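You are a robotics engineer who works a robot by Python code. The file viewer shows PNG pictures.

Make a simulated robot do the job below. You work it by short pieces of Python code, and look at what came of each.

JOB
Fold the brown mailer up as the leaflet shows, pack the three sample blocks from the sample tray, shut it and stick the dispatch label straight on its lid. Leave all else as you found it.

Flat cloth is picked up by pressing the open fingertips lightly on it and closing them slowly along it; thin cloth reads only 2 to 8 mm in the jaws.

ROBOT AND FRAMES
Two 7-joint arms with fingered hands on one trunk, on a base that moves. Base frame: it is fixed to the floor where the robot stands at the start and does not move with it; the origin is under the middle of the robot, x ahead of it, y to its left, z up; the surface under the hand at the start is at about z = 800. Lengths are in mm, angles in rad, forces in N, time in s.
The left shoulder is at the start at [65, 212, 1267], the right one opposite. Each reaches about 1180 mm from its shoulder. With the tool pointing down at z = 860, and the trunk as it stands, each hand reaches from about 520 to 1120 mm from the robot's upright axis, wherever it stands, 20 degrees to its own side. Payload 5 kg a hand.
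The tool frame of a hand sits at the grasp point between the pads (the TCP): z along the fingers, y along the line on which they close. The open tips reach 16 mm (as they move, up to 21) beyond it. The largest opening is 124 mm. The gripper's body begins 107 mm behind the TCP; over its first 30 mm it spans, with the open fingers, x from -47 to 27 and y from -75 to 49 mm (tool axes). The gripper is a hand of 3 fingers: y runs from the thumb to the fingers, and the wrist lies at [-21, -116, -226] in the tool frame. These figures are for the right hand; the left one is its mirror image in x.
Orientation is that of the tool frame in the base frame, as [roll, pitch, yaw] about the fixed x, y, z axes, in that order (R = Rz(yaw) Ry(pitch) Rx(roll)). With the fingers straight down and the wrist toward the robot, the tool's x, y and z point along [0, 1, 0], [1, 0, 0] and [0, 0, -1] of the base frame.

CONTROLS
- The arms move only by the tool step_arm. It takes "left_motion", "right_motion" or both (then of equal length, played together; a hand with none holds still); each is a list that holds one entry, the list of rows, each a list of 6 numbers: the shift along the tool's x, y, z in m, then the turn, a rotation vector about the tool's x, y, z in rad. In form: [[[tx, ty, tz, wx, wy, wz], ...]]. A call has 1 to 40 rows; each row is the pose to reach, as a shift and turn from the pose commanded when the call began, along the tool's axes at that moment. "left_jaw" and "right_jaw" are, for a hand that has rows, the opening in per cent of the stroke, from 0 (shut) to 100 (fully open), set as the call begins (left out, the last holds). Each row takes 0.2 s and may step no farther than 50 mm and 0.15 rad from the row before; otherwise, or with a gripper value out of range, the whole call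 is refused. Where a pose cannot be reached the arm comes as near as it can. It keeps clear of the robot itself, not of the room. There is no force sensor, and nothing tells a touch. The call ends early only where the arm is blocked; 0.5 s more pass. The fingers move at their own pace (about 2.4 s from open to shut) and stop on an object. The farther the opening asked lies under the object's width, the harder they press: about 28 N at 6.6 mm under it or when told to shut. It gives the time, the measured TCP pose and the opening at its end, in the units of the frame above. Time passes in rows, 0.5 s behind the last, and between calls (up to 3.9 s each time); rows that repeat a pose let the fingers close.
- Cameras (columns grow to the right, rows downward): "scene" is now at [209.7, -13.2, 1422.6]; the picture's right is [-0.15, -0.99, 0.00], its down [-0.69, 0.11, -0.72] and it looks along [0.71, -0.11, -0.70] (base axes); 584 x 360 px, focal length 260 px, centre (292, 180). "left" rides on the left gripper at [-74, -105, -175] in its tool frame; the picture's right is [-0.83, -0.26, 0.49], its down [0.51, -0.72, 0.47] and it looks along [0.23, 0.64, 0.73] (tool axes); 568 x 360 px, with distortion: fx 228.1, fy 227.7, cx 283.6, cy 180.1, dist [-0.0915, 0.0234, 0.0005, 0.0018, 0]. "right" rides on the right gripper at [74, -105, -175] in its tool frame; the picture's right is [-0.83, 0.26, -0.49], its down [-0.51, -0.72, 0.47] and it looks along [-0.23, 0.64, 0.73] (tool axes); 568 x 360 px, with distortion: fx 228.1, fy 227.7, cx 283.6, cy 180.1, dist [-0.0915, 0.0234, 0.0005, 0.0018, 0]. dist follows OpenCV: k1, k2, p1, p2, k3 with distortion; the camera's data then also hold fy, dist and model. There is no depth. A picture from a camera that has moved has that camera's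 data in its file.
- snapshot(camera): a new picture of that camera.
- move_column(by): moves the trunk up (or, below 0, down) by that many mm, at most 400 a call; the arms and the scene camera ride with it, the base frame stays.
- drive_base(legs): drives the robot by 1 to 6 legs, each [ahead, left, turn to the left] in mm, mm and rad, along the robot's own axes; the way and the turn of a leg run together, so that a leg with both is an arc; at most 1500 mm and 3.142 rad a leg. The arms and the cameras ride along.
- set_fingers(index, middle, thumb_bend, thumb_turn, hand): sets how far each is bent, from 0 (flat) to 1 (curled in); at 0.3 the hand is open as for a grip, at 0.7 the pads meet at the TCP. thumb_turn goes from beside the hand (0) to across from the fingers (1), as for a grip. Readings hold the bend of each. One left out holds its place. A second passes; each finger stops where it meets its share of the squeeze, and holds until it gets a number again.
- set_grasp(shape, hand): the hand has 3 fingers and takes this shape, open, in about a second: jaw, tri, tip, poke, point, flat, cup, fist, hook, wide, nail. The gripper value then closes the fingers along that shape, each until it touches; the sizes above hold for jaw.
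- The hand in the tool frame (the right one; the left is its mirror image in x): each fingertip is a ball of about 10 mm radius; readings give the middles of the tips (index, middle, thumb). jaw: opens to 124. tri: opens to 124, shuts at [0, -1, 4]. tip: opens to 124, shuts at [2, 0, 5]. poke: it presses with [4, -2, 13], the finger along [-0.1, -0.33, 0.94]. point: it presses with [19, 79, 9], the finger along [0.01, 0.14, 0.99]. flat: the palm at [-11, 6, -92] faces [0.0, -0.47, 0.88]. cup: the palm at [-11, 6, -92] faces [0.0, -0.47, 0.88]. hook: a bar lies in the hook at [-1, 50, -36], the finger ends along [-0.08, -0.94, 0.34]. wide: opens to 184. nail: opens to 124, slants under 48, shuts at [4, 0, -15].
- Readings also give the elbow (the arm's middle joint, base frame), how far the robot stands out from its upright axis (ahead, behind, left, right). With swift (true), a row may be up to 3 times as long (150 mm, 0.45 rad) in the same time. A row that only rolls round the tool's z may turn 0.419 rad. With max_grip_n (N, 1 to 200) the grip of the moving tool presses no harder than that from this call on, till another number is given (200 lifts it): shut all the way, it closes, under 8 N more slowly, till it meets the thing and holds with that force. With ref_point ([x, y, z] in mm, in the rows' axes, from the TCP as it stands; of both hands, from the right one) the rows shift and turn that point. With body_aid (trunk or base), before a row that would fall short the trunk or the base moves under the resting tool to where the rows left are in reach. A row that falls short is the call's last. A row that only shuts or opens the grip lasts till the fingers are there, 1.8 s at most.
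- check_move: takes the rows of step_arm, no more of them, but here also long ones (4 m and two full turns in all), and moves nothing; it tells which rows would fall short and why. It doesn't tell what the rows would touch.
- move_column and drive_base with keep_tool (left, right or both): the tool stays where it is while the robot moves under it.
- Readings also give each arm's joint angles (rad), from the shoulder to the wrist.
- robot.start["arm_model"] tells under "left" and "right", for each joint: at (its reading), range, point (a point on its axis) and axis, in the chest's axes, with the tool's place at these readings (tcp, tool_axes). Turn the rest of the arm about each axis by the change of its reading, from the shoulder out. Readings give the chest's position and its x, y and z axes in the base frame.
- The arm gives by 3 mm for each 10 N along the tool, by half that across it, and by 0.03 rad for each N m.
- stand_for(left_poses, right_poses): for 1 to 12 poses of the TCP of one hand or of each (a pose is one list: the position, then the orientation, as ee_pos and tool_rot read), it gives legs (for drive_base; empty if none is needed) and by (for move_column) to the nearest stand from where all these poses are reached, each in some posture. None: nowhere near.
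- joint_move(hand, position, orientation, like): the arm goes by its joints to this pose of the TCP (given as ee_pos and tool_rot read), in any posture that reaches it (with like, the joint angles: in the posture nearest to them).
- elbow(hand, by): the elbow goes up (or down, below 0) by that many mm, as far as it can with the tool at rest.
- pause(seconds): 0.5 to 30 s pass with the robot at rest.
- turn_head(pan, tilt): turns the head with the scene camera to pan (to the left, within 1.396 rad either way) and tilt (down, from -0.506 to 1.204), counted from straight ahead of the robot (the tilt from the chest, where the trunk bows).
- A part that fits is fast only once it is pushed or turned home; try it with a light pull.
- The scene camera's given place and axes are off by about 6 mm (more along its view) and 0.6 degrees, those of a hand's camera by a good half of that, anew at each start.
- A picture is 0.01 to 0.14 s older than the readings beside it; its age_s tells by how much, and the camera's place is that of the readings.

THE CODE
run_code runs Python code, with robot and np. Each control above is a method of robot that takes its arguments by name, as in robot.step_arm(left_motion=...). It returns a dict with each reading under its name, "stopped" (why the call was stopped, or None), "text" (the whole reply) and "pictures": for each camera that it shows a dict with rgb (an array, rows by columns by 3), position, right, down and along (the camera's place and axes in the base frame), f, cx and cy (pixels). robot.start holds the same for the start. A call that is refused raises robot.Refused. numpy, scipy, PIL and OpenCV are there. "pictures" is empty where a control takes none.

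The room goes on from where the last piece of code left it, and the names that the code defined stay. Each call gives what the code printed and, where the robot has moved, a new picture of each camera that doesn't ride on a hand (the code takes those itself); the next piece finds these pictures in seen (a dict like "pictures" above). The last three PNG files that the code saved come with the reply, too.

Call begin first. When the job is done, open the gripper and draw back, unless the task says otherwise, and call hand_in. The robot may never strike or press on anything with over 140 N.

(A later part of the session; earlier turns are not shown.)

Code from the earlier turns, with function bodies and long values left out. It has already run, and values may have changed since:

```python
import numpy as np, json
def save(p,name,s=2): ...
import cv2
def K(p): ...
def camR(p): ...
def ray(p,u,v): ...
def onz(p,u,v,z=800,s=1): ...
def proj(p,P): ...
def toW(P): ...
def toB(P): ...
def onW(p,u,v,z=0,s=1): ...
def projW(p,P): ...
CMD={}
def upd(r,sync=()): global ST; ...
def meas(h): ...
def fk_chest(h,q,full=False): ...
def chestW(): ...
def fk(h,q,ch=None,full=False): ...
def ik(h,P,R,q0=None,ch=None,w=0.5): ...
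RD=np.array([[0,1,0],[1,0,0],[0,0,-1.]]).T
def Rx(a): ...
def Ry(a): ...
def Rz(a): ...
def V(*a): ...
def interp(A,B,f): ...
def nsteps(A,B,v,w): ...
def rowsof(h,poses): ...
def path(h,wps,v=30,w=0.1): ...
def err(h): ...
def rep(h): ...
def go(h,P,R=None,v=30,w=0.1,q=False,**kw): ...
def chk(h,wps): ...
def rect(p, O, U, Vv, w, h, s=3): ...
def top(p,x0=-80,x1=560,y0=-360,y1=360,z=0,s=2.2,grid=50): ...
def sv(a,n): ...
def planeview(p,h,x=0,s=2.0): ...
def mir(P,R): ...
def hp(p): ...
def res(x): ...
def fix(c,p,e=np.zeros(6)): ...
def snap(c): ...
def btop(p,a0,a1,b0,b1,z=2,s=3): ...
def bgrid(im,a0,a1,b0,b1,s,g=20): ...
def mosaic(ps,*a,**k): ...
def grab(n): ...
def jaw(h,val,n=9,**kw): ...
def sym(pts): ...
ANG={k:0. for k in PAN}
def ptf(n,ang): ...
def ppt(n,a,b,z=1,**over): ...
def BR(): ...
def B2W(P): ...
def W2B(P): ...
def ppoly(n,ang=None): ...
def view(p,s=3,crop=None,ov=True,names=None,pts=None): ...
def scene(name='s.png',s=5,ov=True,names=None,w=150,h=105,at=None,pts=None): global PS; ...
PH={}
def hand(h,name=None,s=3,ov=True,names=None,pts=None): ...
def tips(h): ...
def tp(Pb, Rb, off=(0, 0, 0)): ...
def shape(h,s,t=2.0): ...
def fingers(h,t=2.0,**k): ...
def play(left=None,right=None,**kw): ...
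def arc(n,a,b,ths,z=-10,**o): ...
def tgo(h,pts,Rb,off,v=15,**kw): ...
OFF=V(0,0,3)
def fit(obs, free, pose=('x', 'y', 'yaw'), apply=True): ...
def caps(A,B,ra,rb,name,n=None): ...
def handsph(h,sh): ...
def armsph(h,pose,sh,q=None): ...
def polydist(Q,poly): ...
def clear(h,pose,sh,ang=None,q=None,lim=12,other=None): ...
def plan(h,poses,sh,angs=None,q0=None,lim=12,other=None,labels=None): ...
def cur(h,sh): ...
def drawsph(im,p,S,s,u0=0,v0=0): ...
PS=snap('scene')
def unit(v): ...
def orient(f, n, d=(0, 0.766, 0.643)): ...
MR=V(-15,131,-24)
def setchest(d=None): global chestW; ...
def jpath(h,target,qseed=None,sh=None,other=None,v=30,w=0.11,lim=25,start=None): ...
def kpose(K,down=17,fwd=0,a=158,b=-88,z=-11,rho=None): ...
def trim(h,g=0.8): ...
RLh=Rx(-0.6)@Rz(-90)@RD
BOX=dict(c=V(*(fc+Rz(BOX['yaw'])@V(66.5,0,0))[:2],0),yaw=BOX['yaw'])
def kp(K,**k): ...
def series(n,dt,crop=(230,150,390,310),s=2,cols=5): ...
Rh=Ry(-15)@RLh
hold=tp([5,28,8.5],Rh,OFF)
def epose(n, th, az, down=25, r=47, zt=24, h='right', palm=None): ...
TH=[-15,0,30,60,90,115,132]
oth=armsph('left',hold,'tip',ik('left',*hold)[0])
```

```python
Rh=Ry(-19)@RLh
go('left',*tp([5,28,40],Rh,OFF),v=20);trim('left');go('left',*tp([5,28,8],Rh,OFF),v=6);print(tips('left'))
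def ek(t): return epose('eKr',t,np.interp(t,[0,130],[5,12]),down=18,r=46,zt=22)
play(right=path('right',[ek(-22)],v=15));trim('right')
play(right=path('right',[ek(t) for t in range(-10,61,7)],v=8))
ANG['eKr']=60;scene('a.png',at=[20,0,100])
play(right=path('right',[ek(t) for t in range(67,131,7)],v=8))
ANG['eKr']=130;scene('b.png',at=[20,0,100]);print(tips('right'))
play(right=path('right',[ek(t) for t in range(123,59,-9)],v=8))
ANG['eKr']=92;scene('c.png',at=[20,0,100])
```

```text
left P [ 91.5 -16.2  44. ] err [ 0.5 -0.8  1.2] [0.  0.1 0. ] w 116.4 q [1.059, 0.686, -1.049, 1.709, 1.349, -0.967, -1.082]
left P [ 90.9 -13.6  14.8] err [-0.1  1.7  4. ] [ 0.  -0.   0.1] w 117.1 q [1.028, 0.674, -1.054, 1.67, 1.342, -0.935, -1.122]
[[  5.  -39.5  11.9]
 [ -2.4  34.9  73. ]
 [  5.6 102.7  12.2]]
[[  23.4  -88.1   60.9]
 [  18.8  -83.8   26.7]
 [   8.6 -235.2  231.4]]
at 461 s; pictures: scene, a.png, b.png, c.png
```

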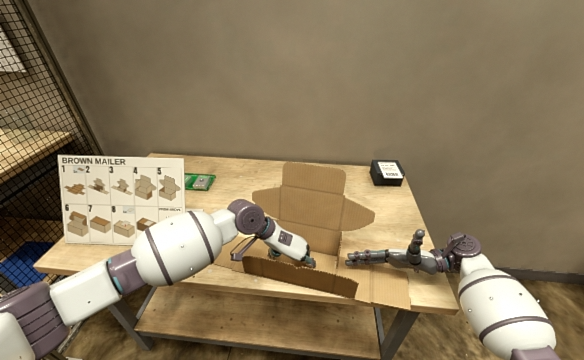

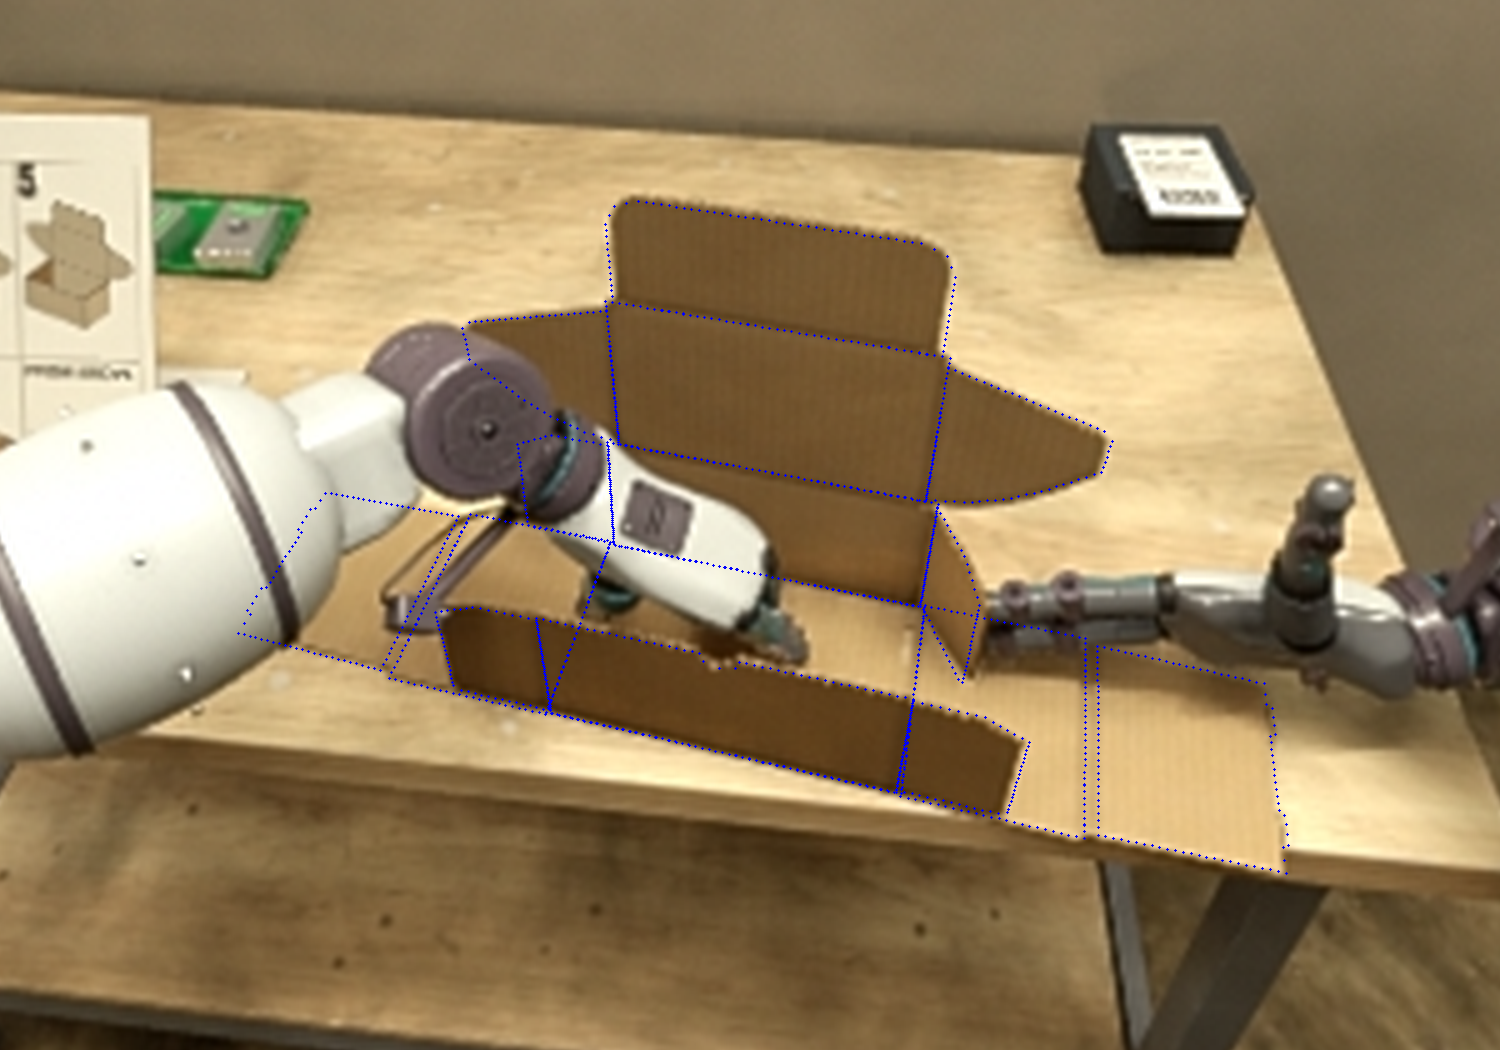

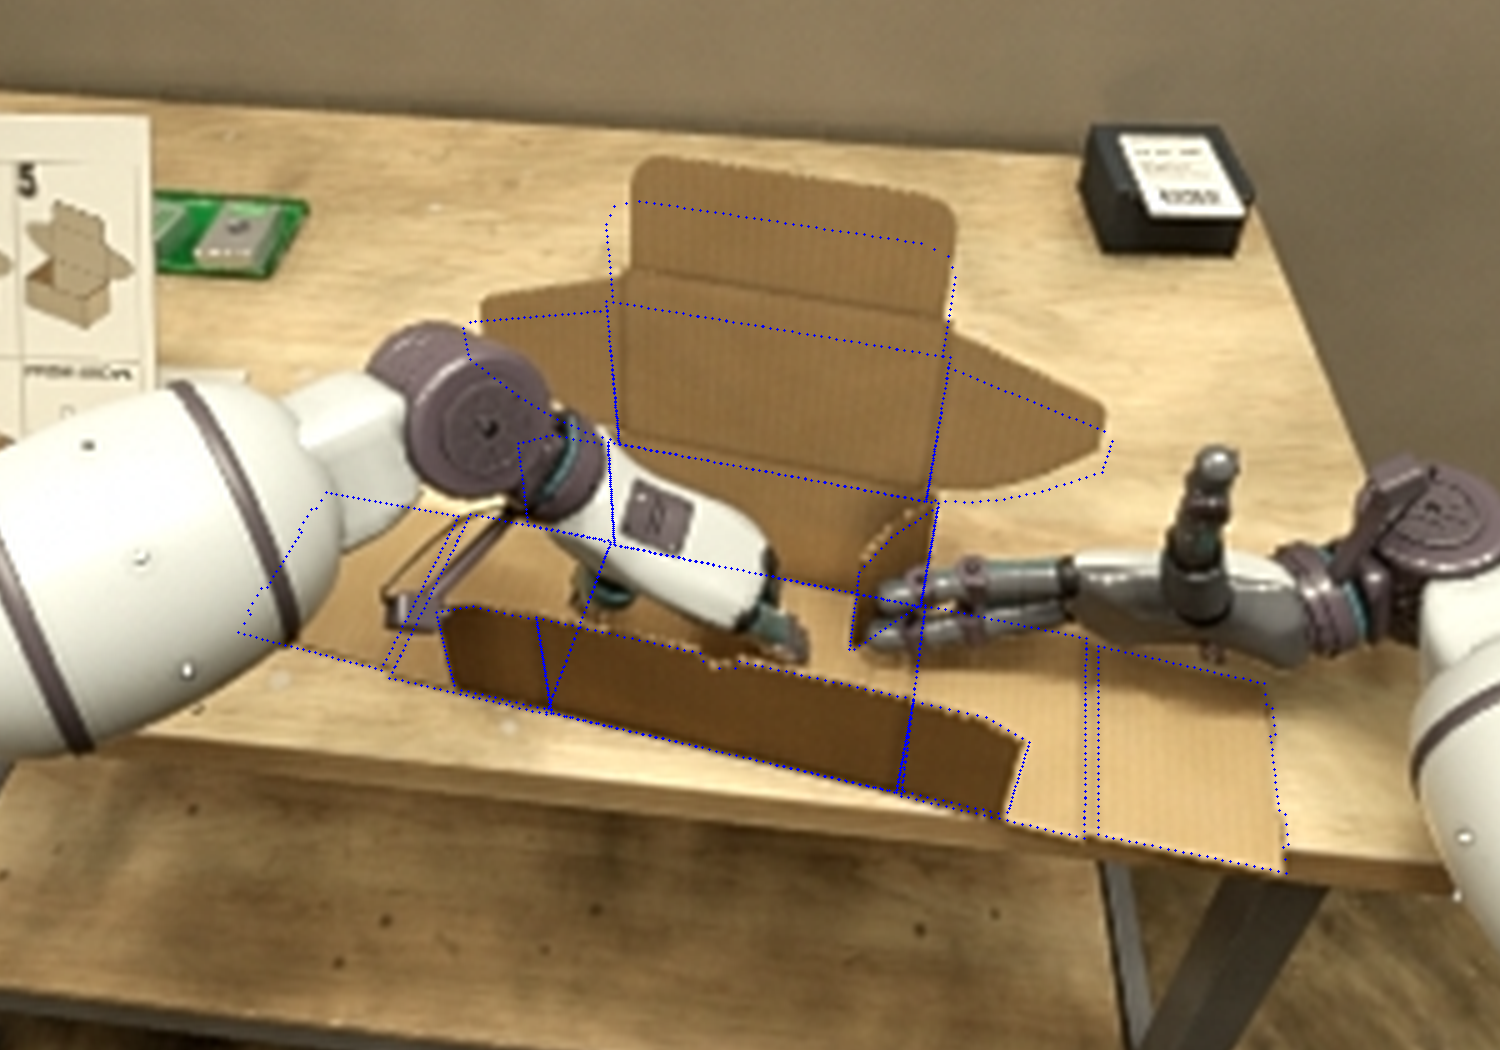

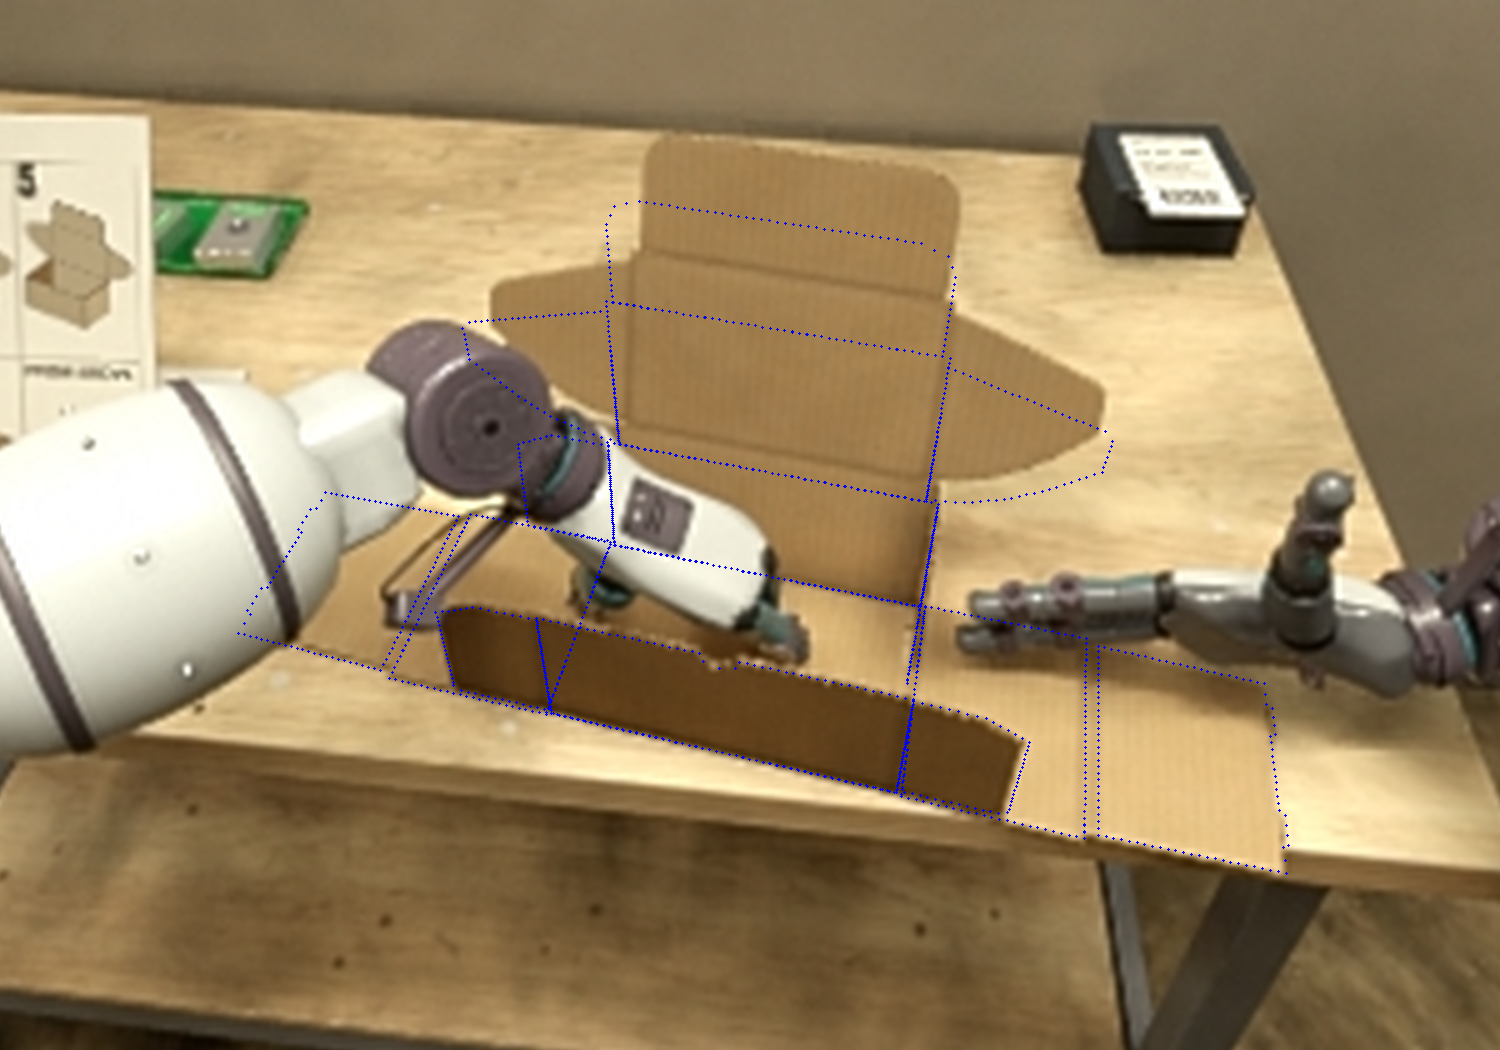

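```python
ANG.update(K=83,L=2)
def ef(t): return epose('eFr',t,-18,down=18,r=46,zt=22)
R1=ef(0)[1]
def tpW(Pb,R,off): return B2W(Pb)-R@np.array(off,float),R
wp=[tpW([25,-205,35],ek(60)[1],MR),tpW([-100,-205,35],R1,MR),ef(-25)]
plan('right',wp,'flatL')
play(right=path('right',wp,v=25));trim('right')
play(right=path('right',[ef(t) for t in range(-10,131,7)],v=8))
ANG['eFr']=130;scene('b.png',at=[20,0,100]);print(tips('right'))
play(right=path('right',[ef(t) for t in range(123,59,-9)],v=8))
ANG['eFr']=92;scene('c.png',at=[20,0,100]);hand('left',s=2)
```

```text
0 e0 [ 0.7  0.6 -0.2  1.2  1.9 -1.8  0. ] el [-364. -541.  172.] 
1 e0 [ 0.   0.5  0.1  1.9  1.7 -1.4  0.2] el [-623. -506.  117.] 
2 e0 [ 0.   0.4  0.   1.9  1.6 -1.3  0.2] el [-610. -476.  100.] 
[[ -25.8  -89.    57.3]
 [ -22.7  -86.9   23. ]
 [-135.  -204.6  219.2]]
at 476 s; pictures: scene, b.png, c.png, left.png
```

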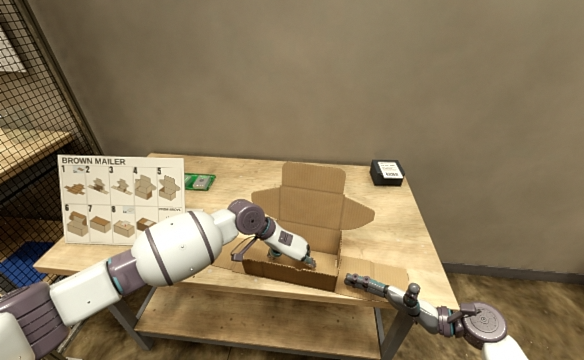

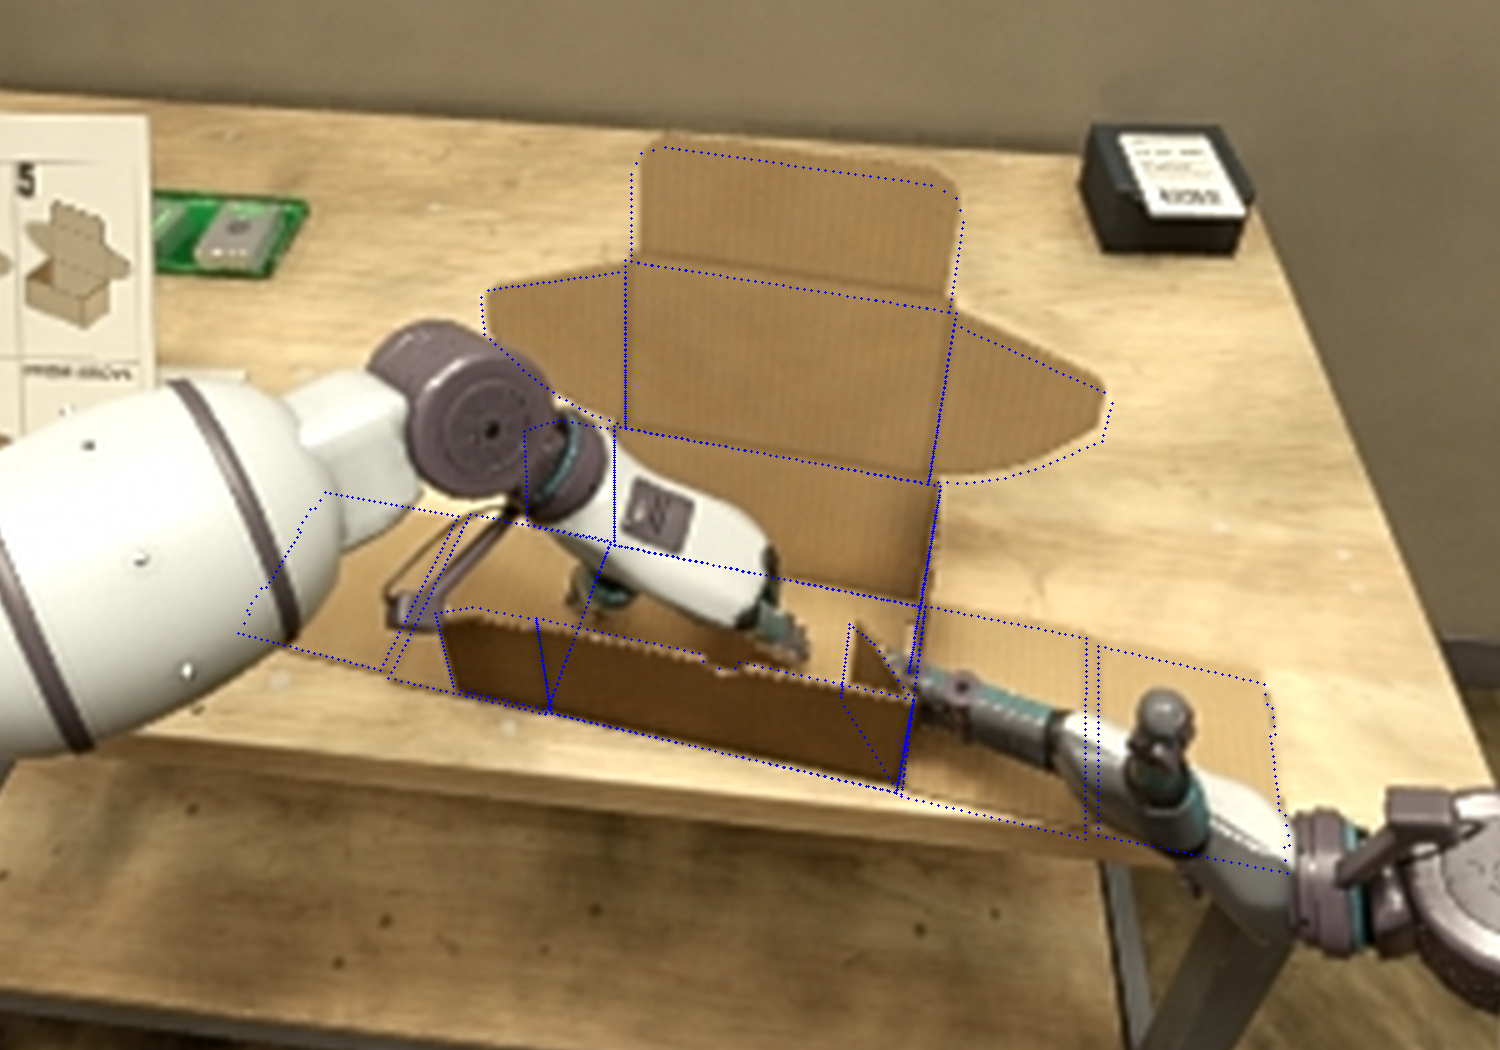

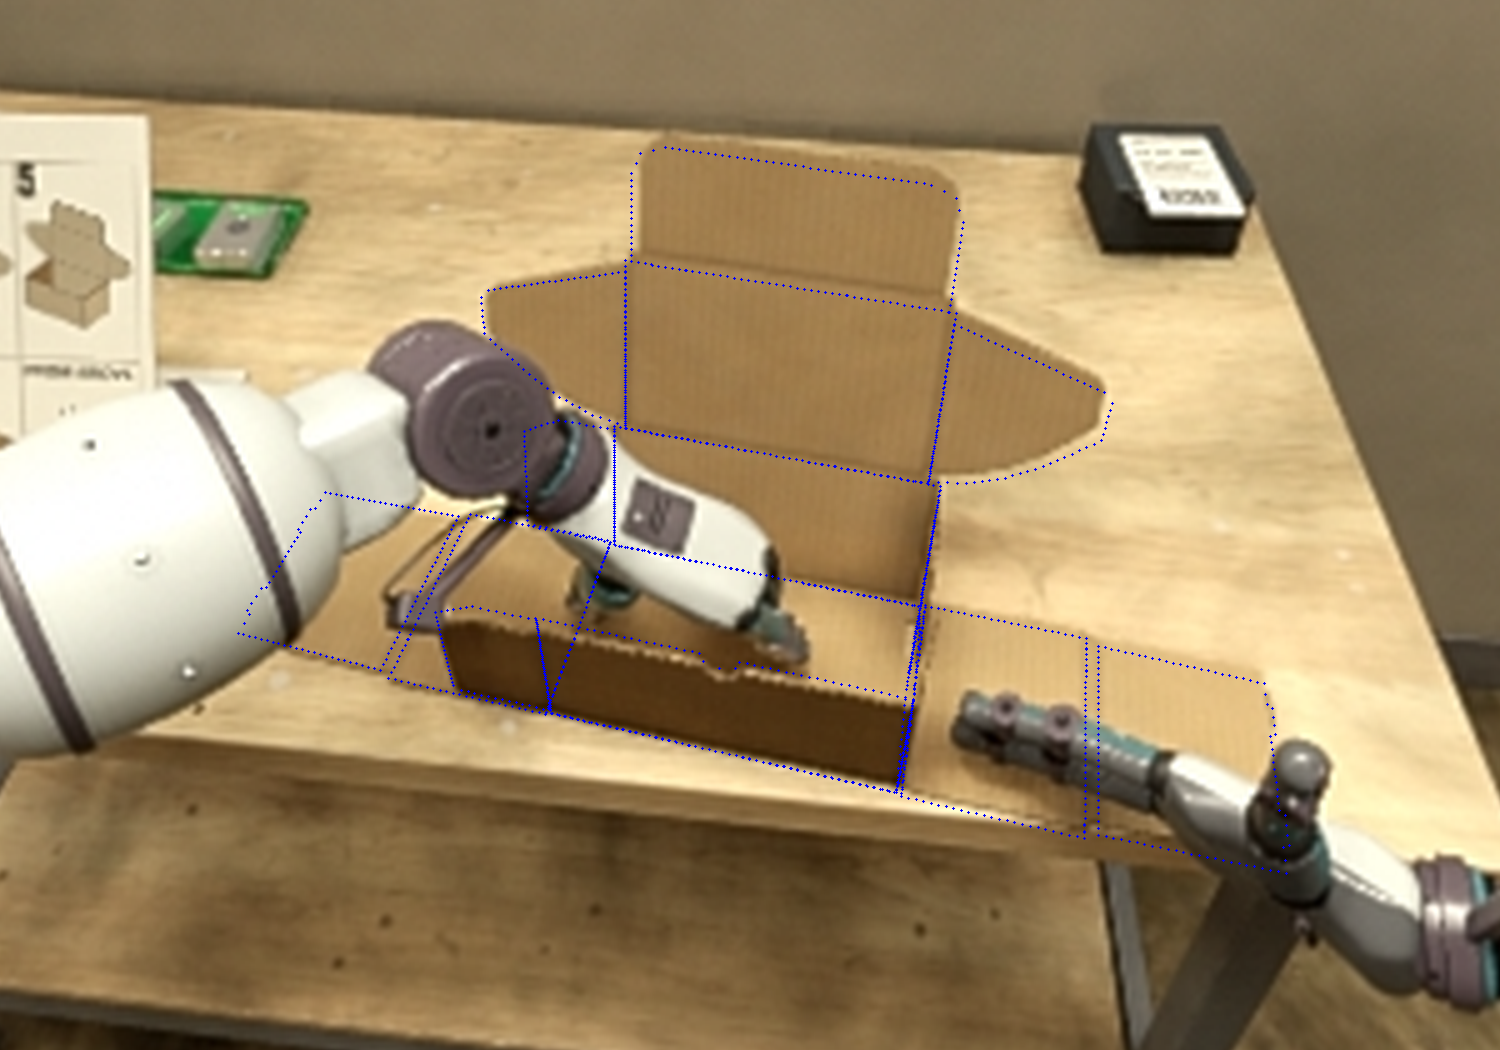

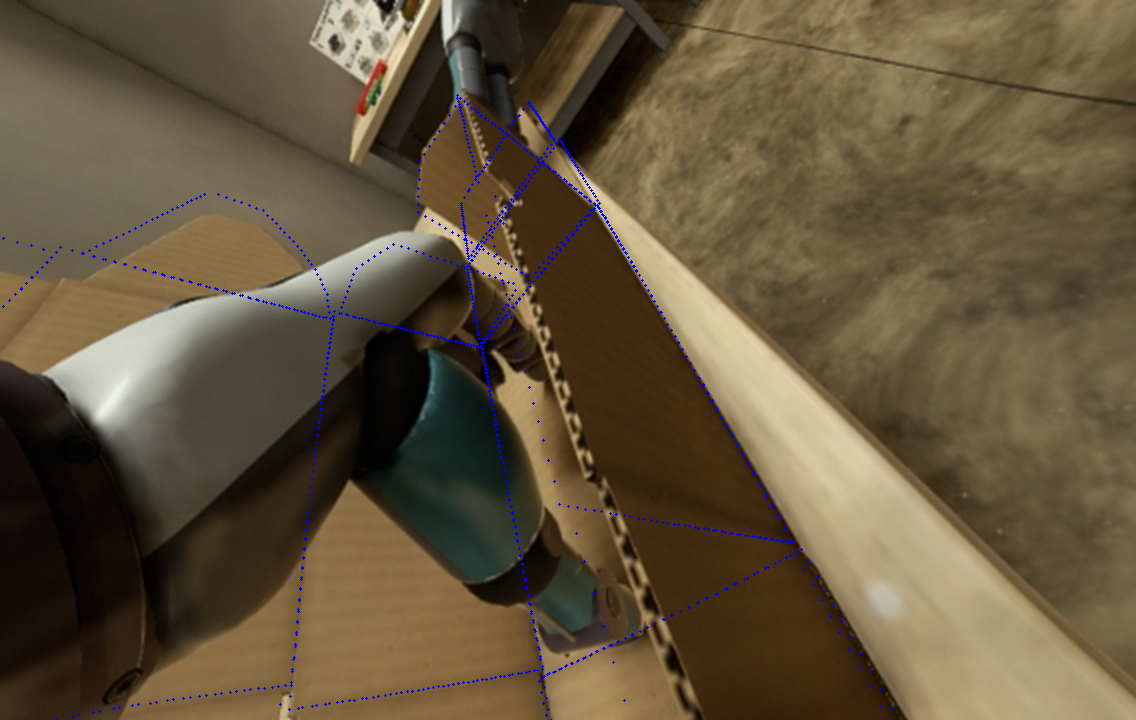

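```python
play(right=path('right',[ef(t) for t in list(range(70,143,8))+list(range(134,59,-10))],v=8))
R1=CMD['right'][1]
play(right=path('right',[tpW([-40,-190,60],R1,MR),tpW([-40,-210,150],R1,MR)],v=25))
scene('c.png',at=[20,0,100])
shape('right','tip',3)
RRh=Rx(0.6)@Rz(90)@RD
pp=jpath('right',tp([-30,-215,170],Ry(-10)@RRh,OFF),[1.0,0.6,-1.0,1.7,1.3,-1.0,-1.0],'tip',cur('left','tip'))
```

```text
right tip [0.32, 0.93, 0.34, 0.97] [[1.4, 65.9, 5.3], [-13.2, -3.4, -56.7], [-0.6, -72.2, 1.8]]
jpath 18 rows [ 0.2  0.7  0.1  2.   1.8 -1.2  0.4] -> [ 1.   1.  -0.8  2.   1.4 -1.1 -0.7]
at 490 s; pictures: scene, c.png
```

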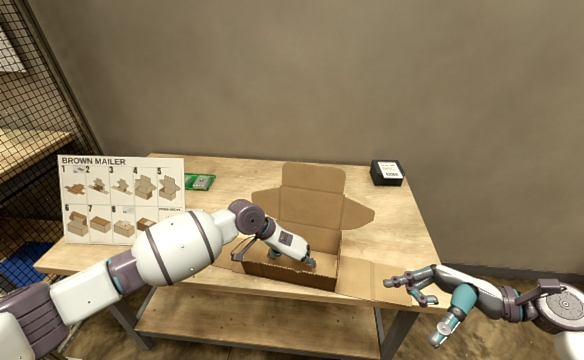

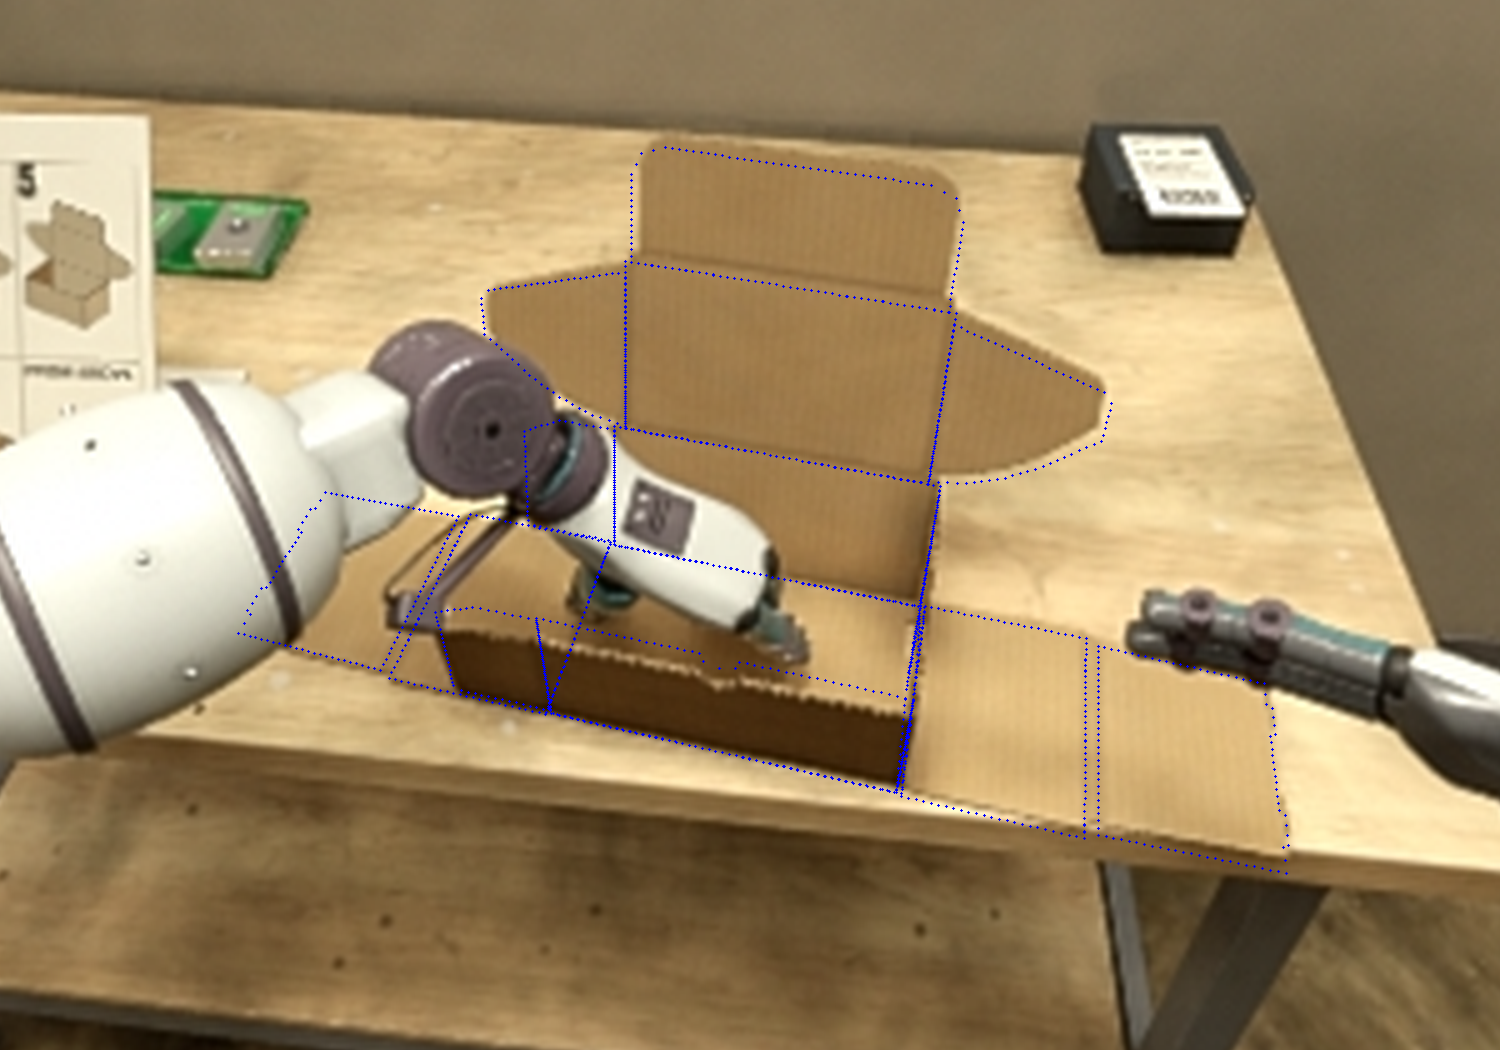

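```python
play(right=pp);trim('right')
ANG.update(F=76,K=81,L=1,eFr=90)
BOX['c']=BOX['c']+V(1.5,0,0)
hb=W2B(CMD['left'][0]);hR=Rz(-BOX['yaw'])@CMD['left'][1]
B0=dict(BOX);wp=[]
for f in np.linspace(0,1,16)[1:]:
    BOX=dict(c=B0['c']+(V(66,-110,0)-B0['c'])*f,yaw=B0['yaw']+(11-B0['yaw'])*f)
    wp.append(tp(hb+V(0,0,1.5),hR))
plan('left',wp[-1:],'tip',other=cur('right','tip'))
play(left=wp);rep('left');print(tips('left'))
scene('c.png',at=[20,0,100]);hand('right',s=2)
```

```text
0 e0 [ 0.9  0.6 -1.   1.8  0.8 -1.  -0.5] el [-289.  367.  199.] base/idx3:-3 base/th3:-3 table/idx3:-1 table/th3:-1 Sl/th3:0
left P [ 64.6 -81.6  15.2] err [1.4 0.6 2.9] [ 0.  -0.1 -0.2] w 104.8 q [0.949, 0.588, -1.052, 1.815, 0.845, -0.934, -0.501]
[[  5.1 -43.   12.5]
 [ -2.2  33.4  73.4]
 [  3.5  98.   12.1]]
at 501 s; pictures: scene, c.png, right.png
```

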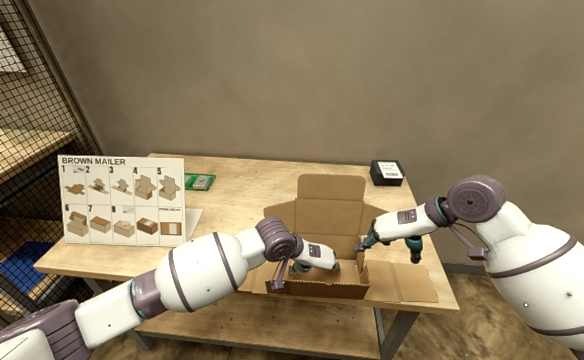

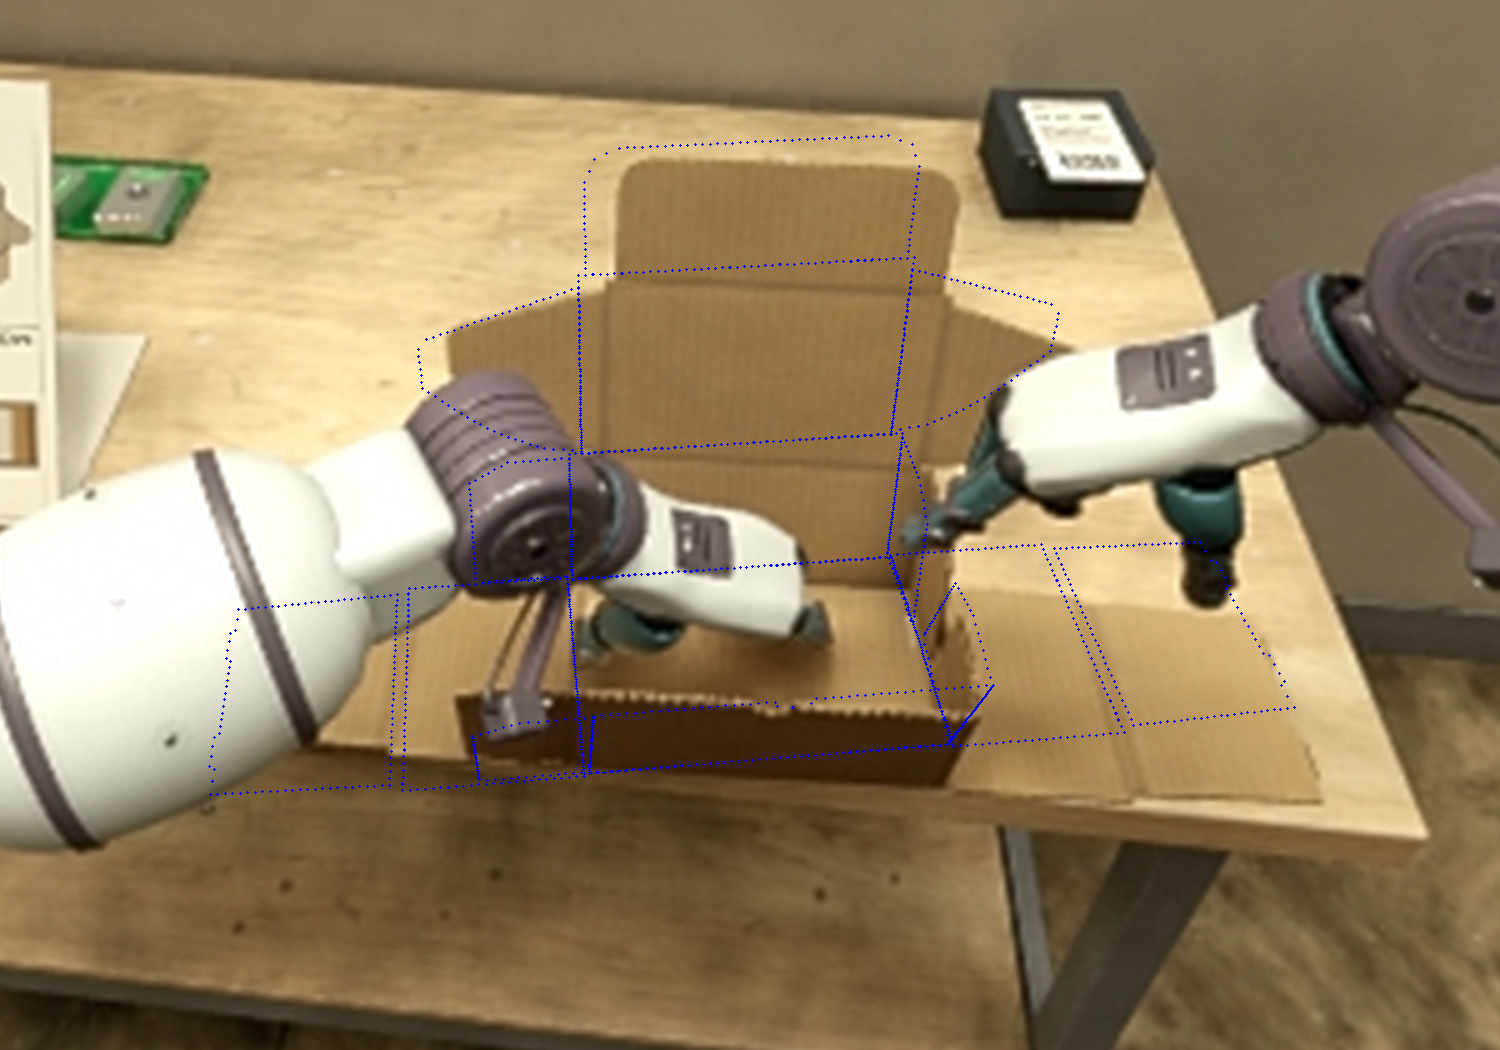

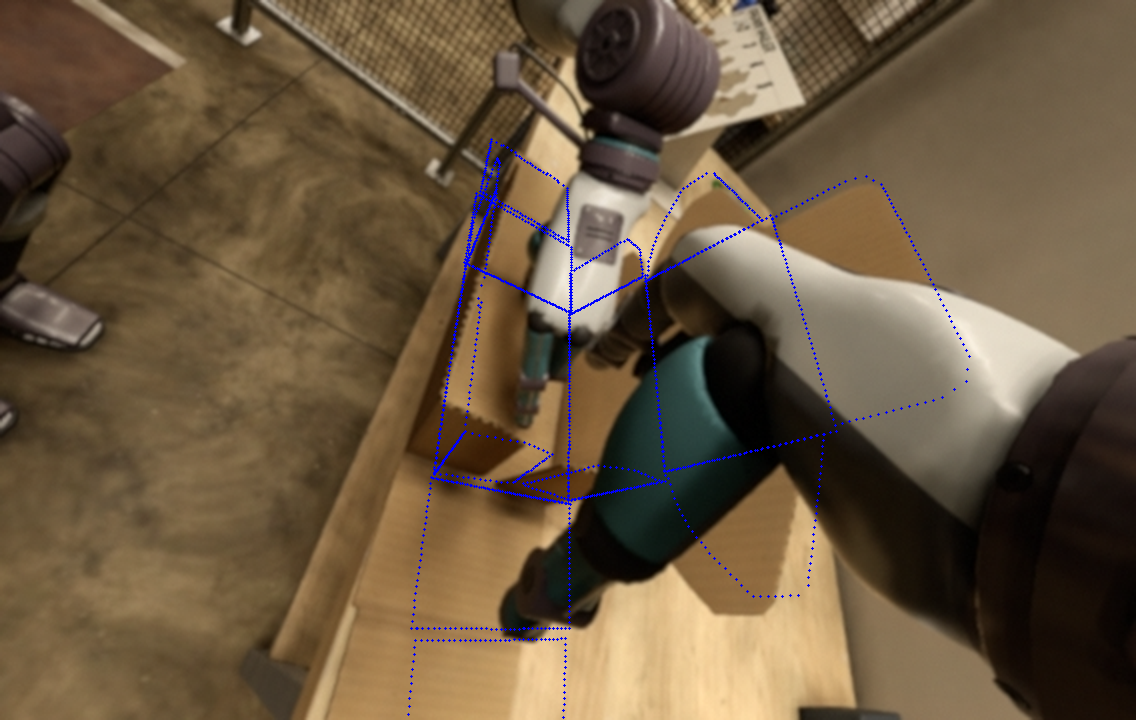

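```python
fit([(PS,None,[('Ir',-61,-319,1321,801),('Sr',-68,-211,1132,802),('base',-66.5,-107,947,786),('F',-169,-105,979,722),('F',-169,-11,790,708),('eFl',-152,167.5,457,697),('L',300,97.5,606,279),('L',300,-97.5,950,293),('K',170,-105,922,467)]),
     (PH['right'],2,[('Sr',-68,-211,355,604),('base',-66.5,-107,409,452),('F',-169,-105,447,407),('Wr',227,-191,713,613)])],['F','K','L'])
P,R=CMD['left']
play(left=path('left',[(P+V(0,0,25),R),(P+V(-10,0,135),R)],v=20))
go('right',CMD['right'][0]+V(-30,-80,20))
pp=jpath('left',tp([-85,35,165],Ry(-8)@RD),[0.9,0.7,-0.9,2.2,0.2,-1.4,1.0],'tip',cur('right','tip'))
```

```text
res px [ 0.2 -0.6 -0.2 -0.6 -0.6 -0.1 -0.3 -2.2  0.6 -1.5 -1.1 -0.2 -0.7  0.2  0.3  0.2  1.9  0.4 -0.   0.1 -1.9  1.6 -0.6 -2.6  0.6  0. ]
BOX {'c': array([  56.3, -111.1,    0. ]), 'yaw': np.float64(2.7)} {'F': np.float64(81.2), 'K': np.float64(84.0), 'L': np.float64(0.1)}
right P [  -5.6 -333.2  193.2] err [ 0.9 -1.8  0.2] [-0.  -0.1 -0. ] w 111.6 q [0.642, 0.892, -0.269, 2.044, 1.429, -1.414, -0.859]
  4 / 14 [  6. -82. 132.] F/th3:21
jpath 14 rows [ 1.1  0.6 -1.   2.   0.9 -1.1 -0.4] -> [ 0.9  0.5 -1.   2.3  0.1 -1.8  1.1]
at 506 s; pictures: scene
```

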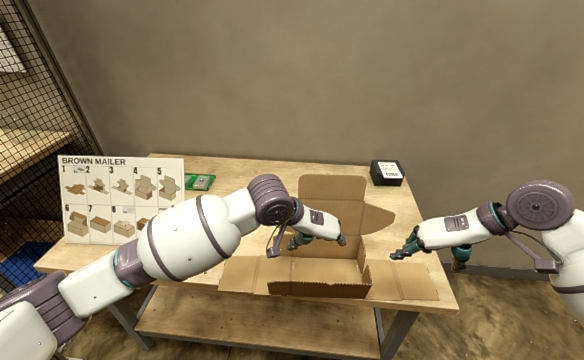

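```python
play(left=pp)
shape('left','jaw',2.5); jaw('left',40,n=8)
trim('left')
go('left',*tp([-80,35,80],Ry(-8)@RD),v=15)
print(jaw('left',0,n=10,max_grip_n=15),tips('left'))
B0=dict(BOX);wp=[]
for f in np.linspace(0,1,13)[1:]:
    BOX=dict(c=B0['c']+(V(64,-115,0)-B0['c'])*f,yaw=B0['yaw']+(12.5-B0['yaw'])*f)
    wp.append(tp([-80+12*f,35,80+1.5*f],Ry(-8+8*f)@RD))
play(left=wp);rep('left')
ANG.update(F=88)
scene('a.png',at=[20,0,100])
jaw('left',45,n=8)
go('left',*tp([-72,35,150],RD),v=20)
scene('b.png',at=[20,0,100]);hand('left',s=2)
```

```text
left jaw [0.3, 0.3, 0.3, 0.97] [[-7.3, 70.9, 4.6], [15.3, 72.5, 5.1], [0.4, -72.2, 2.1]]
left P [-25.6 -78.9  81.5] err [-0.4  1.   1.5] [ 0.1 -0.1  0.1] w 49.8 q [0.695, 0.426, -0.956, 2.18, -0.098, -1.653, 1.042]
0.0 [[-73.8  25.6  76.5]
 [-72.9  52.2  79.3]
 [-91.9  35.9  77.4]]
left P [-10.5 -95.6  82. ] err [-0.5 -0.   0.5] [ 0.3 -0.2 -0.1] w 0.0 q [0.737, 0.3, -0.901, 2.075, -0.044, -1.831, 1.093]
left P [-15.9 -95.9 151.1] err [-2.   0.5  1.1] [-0.   0.1  0.1] w 55.0 q [0.801, 0.262, -0.859, 2.152, -0.002, -1.977, 1.052]
at 533 s; pictures: scene, a.png, b.png, left.png
```

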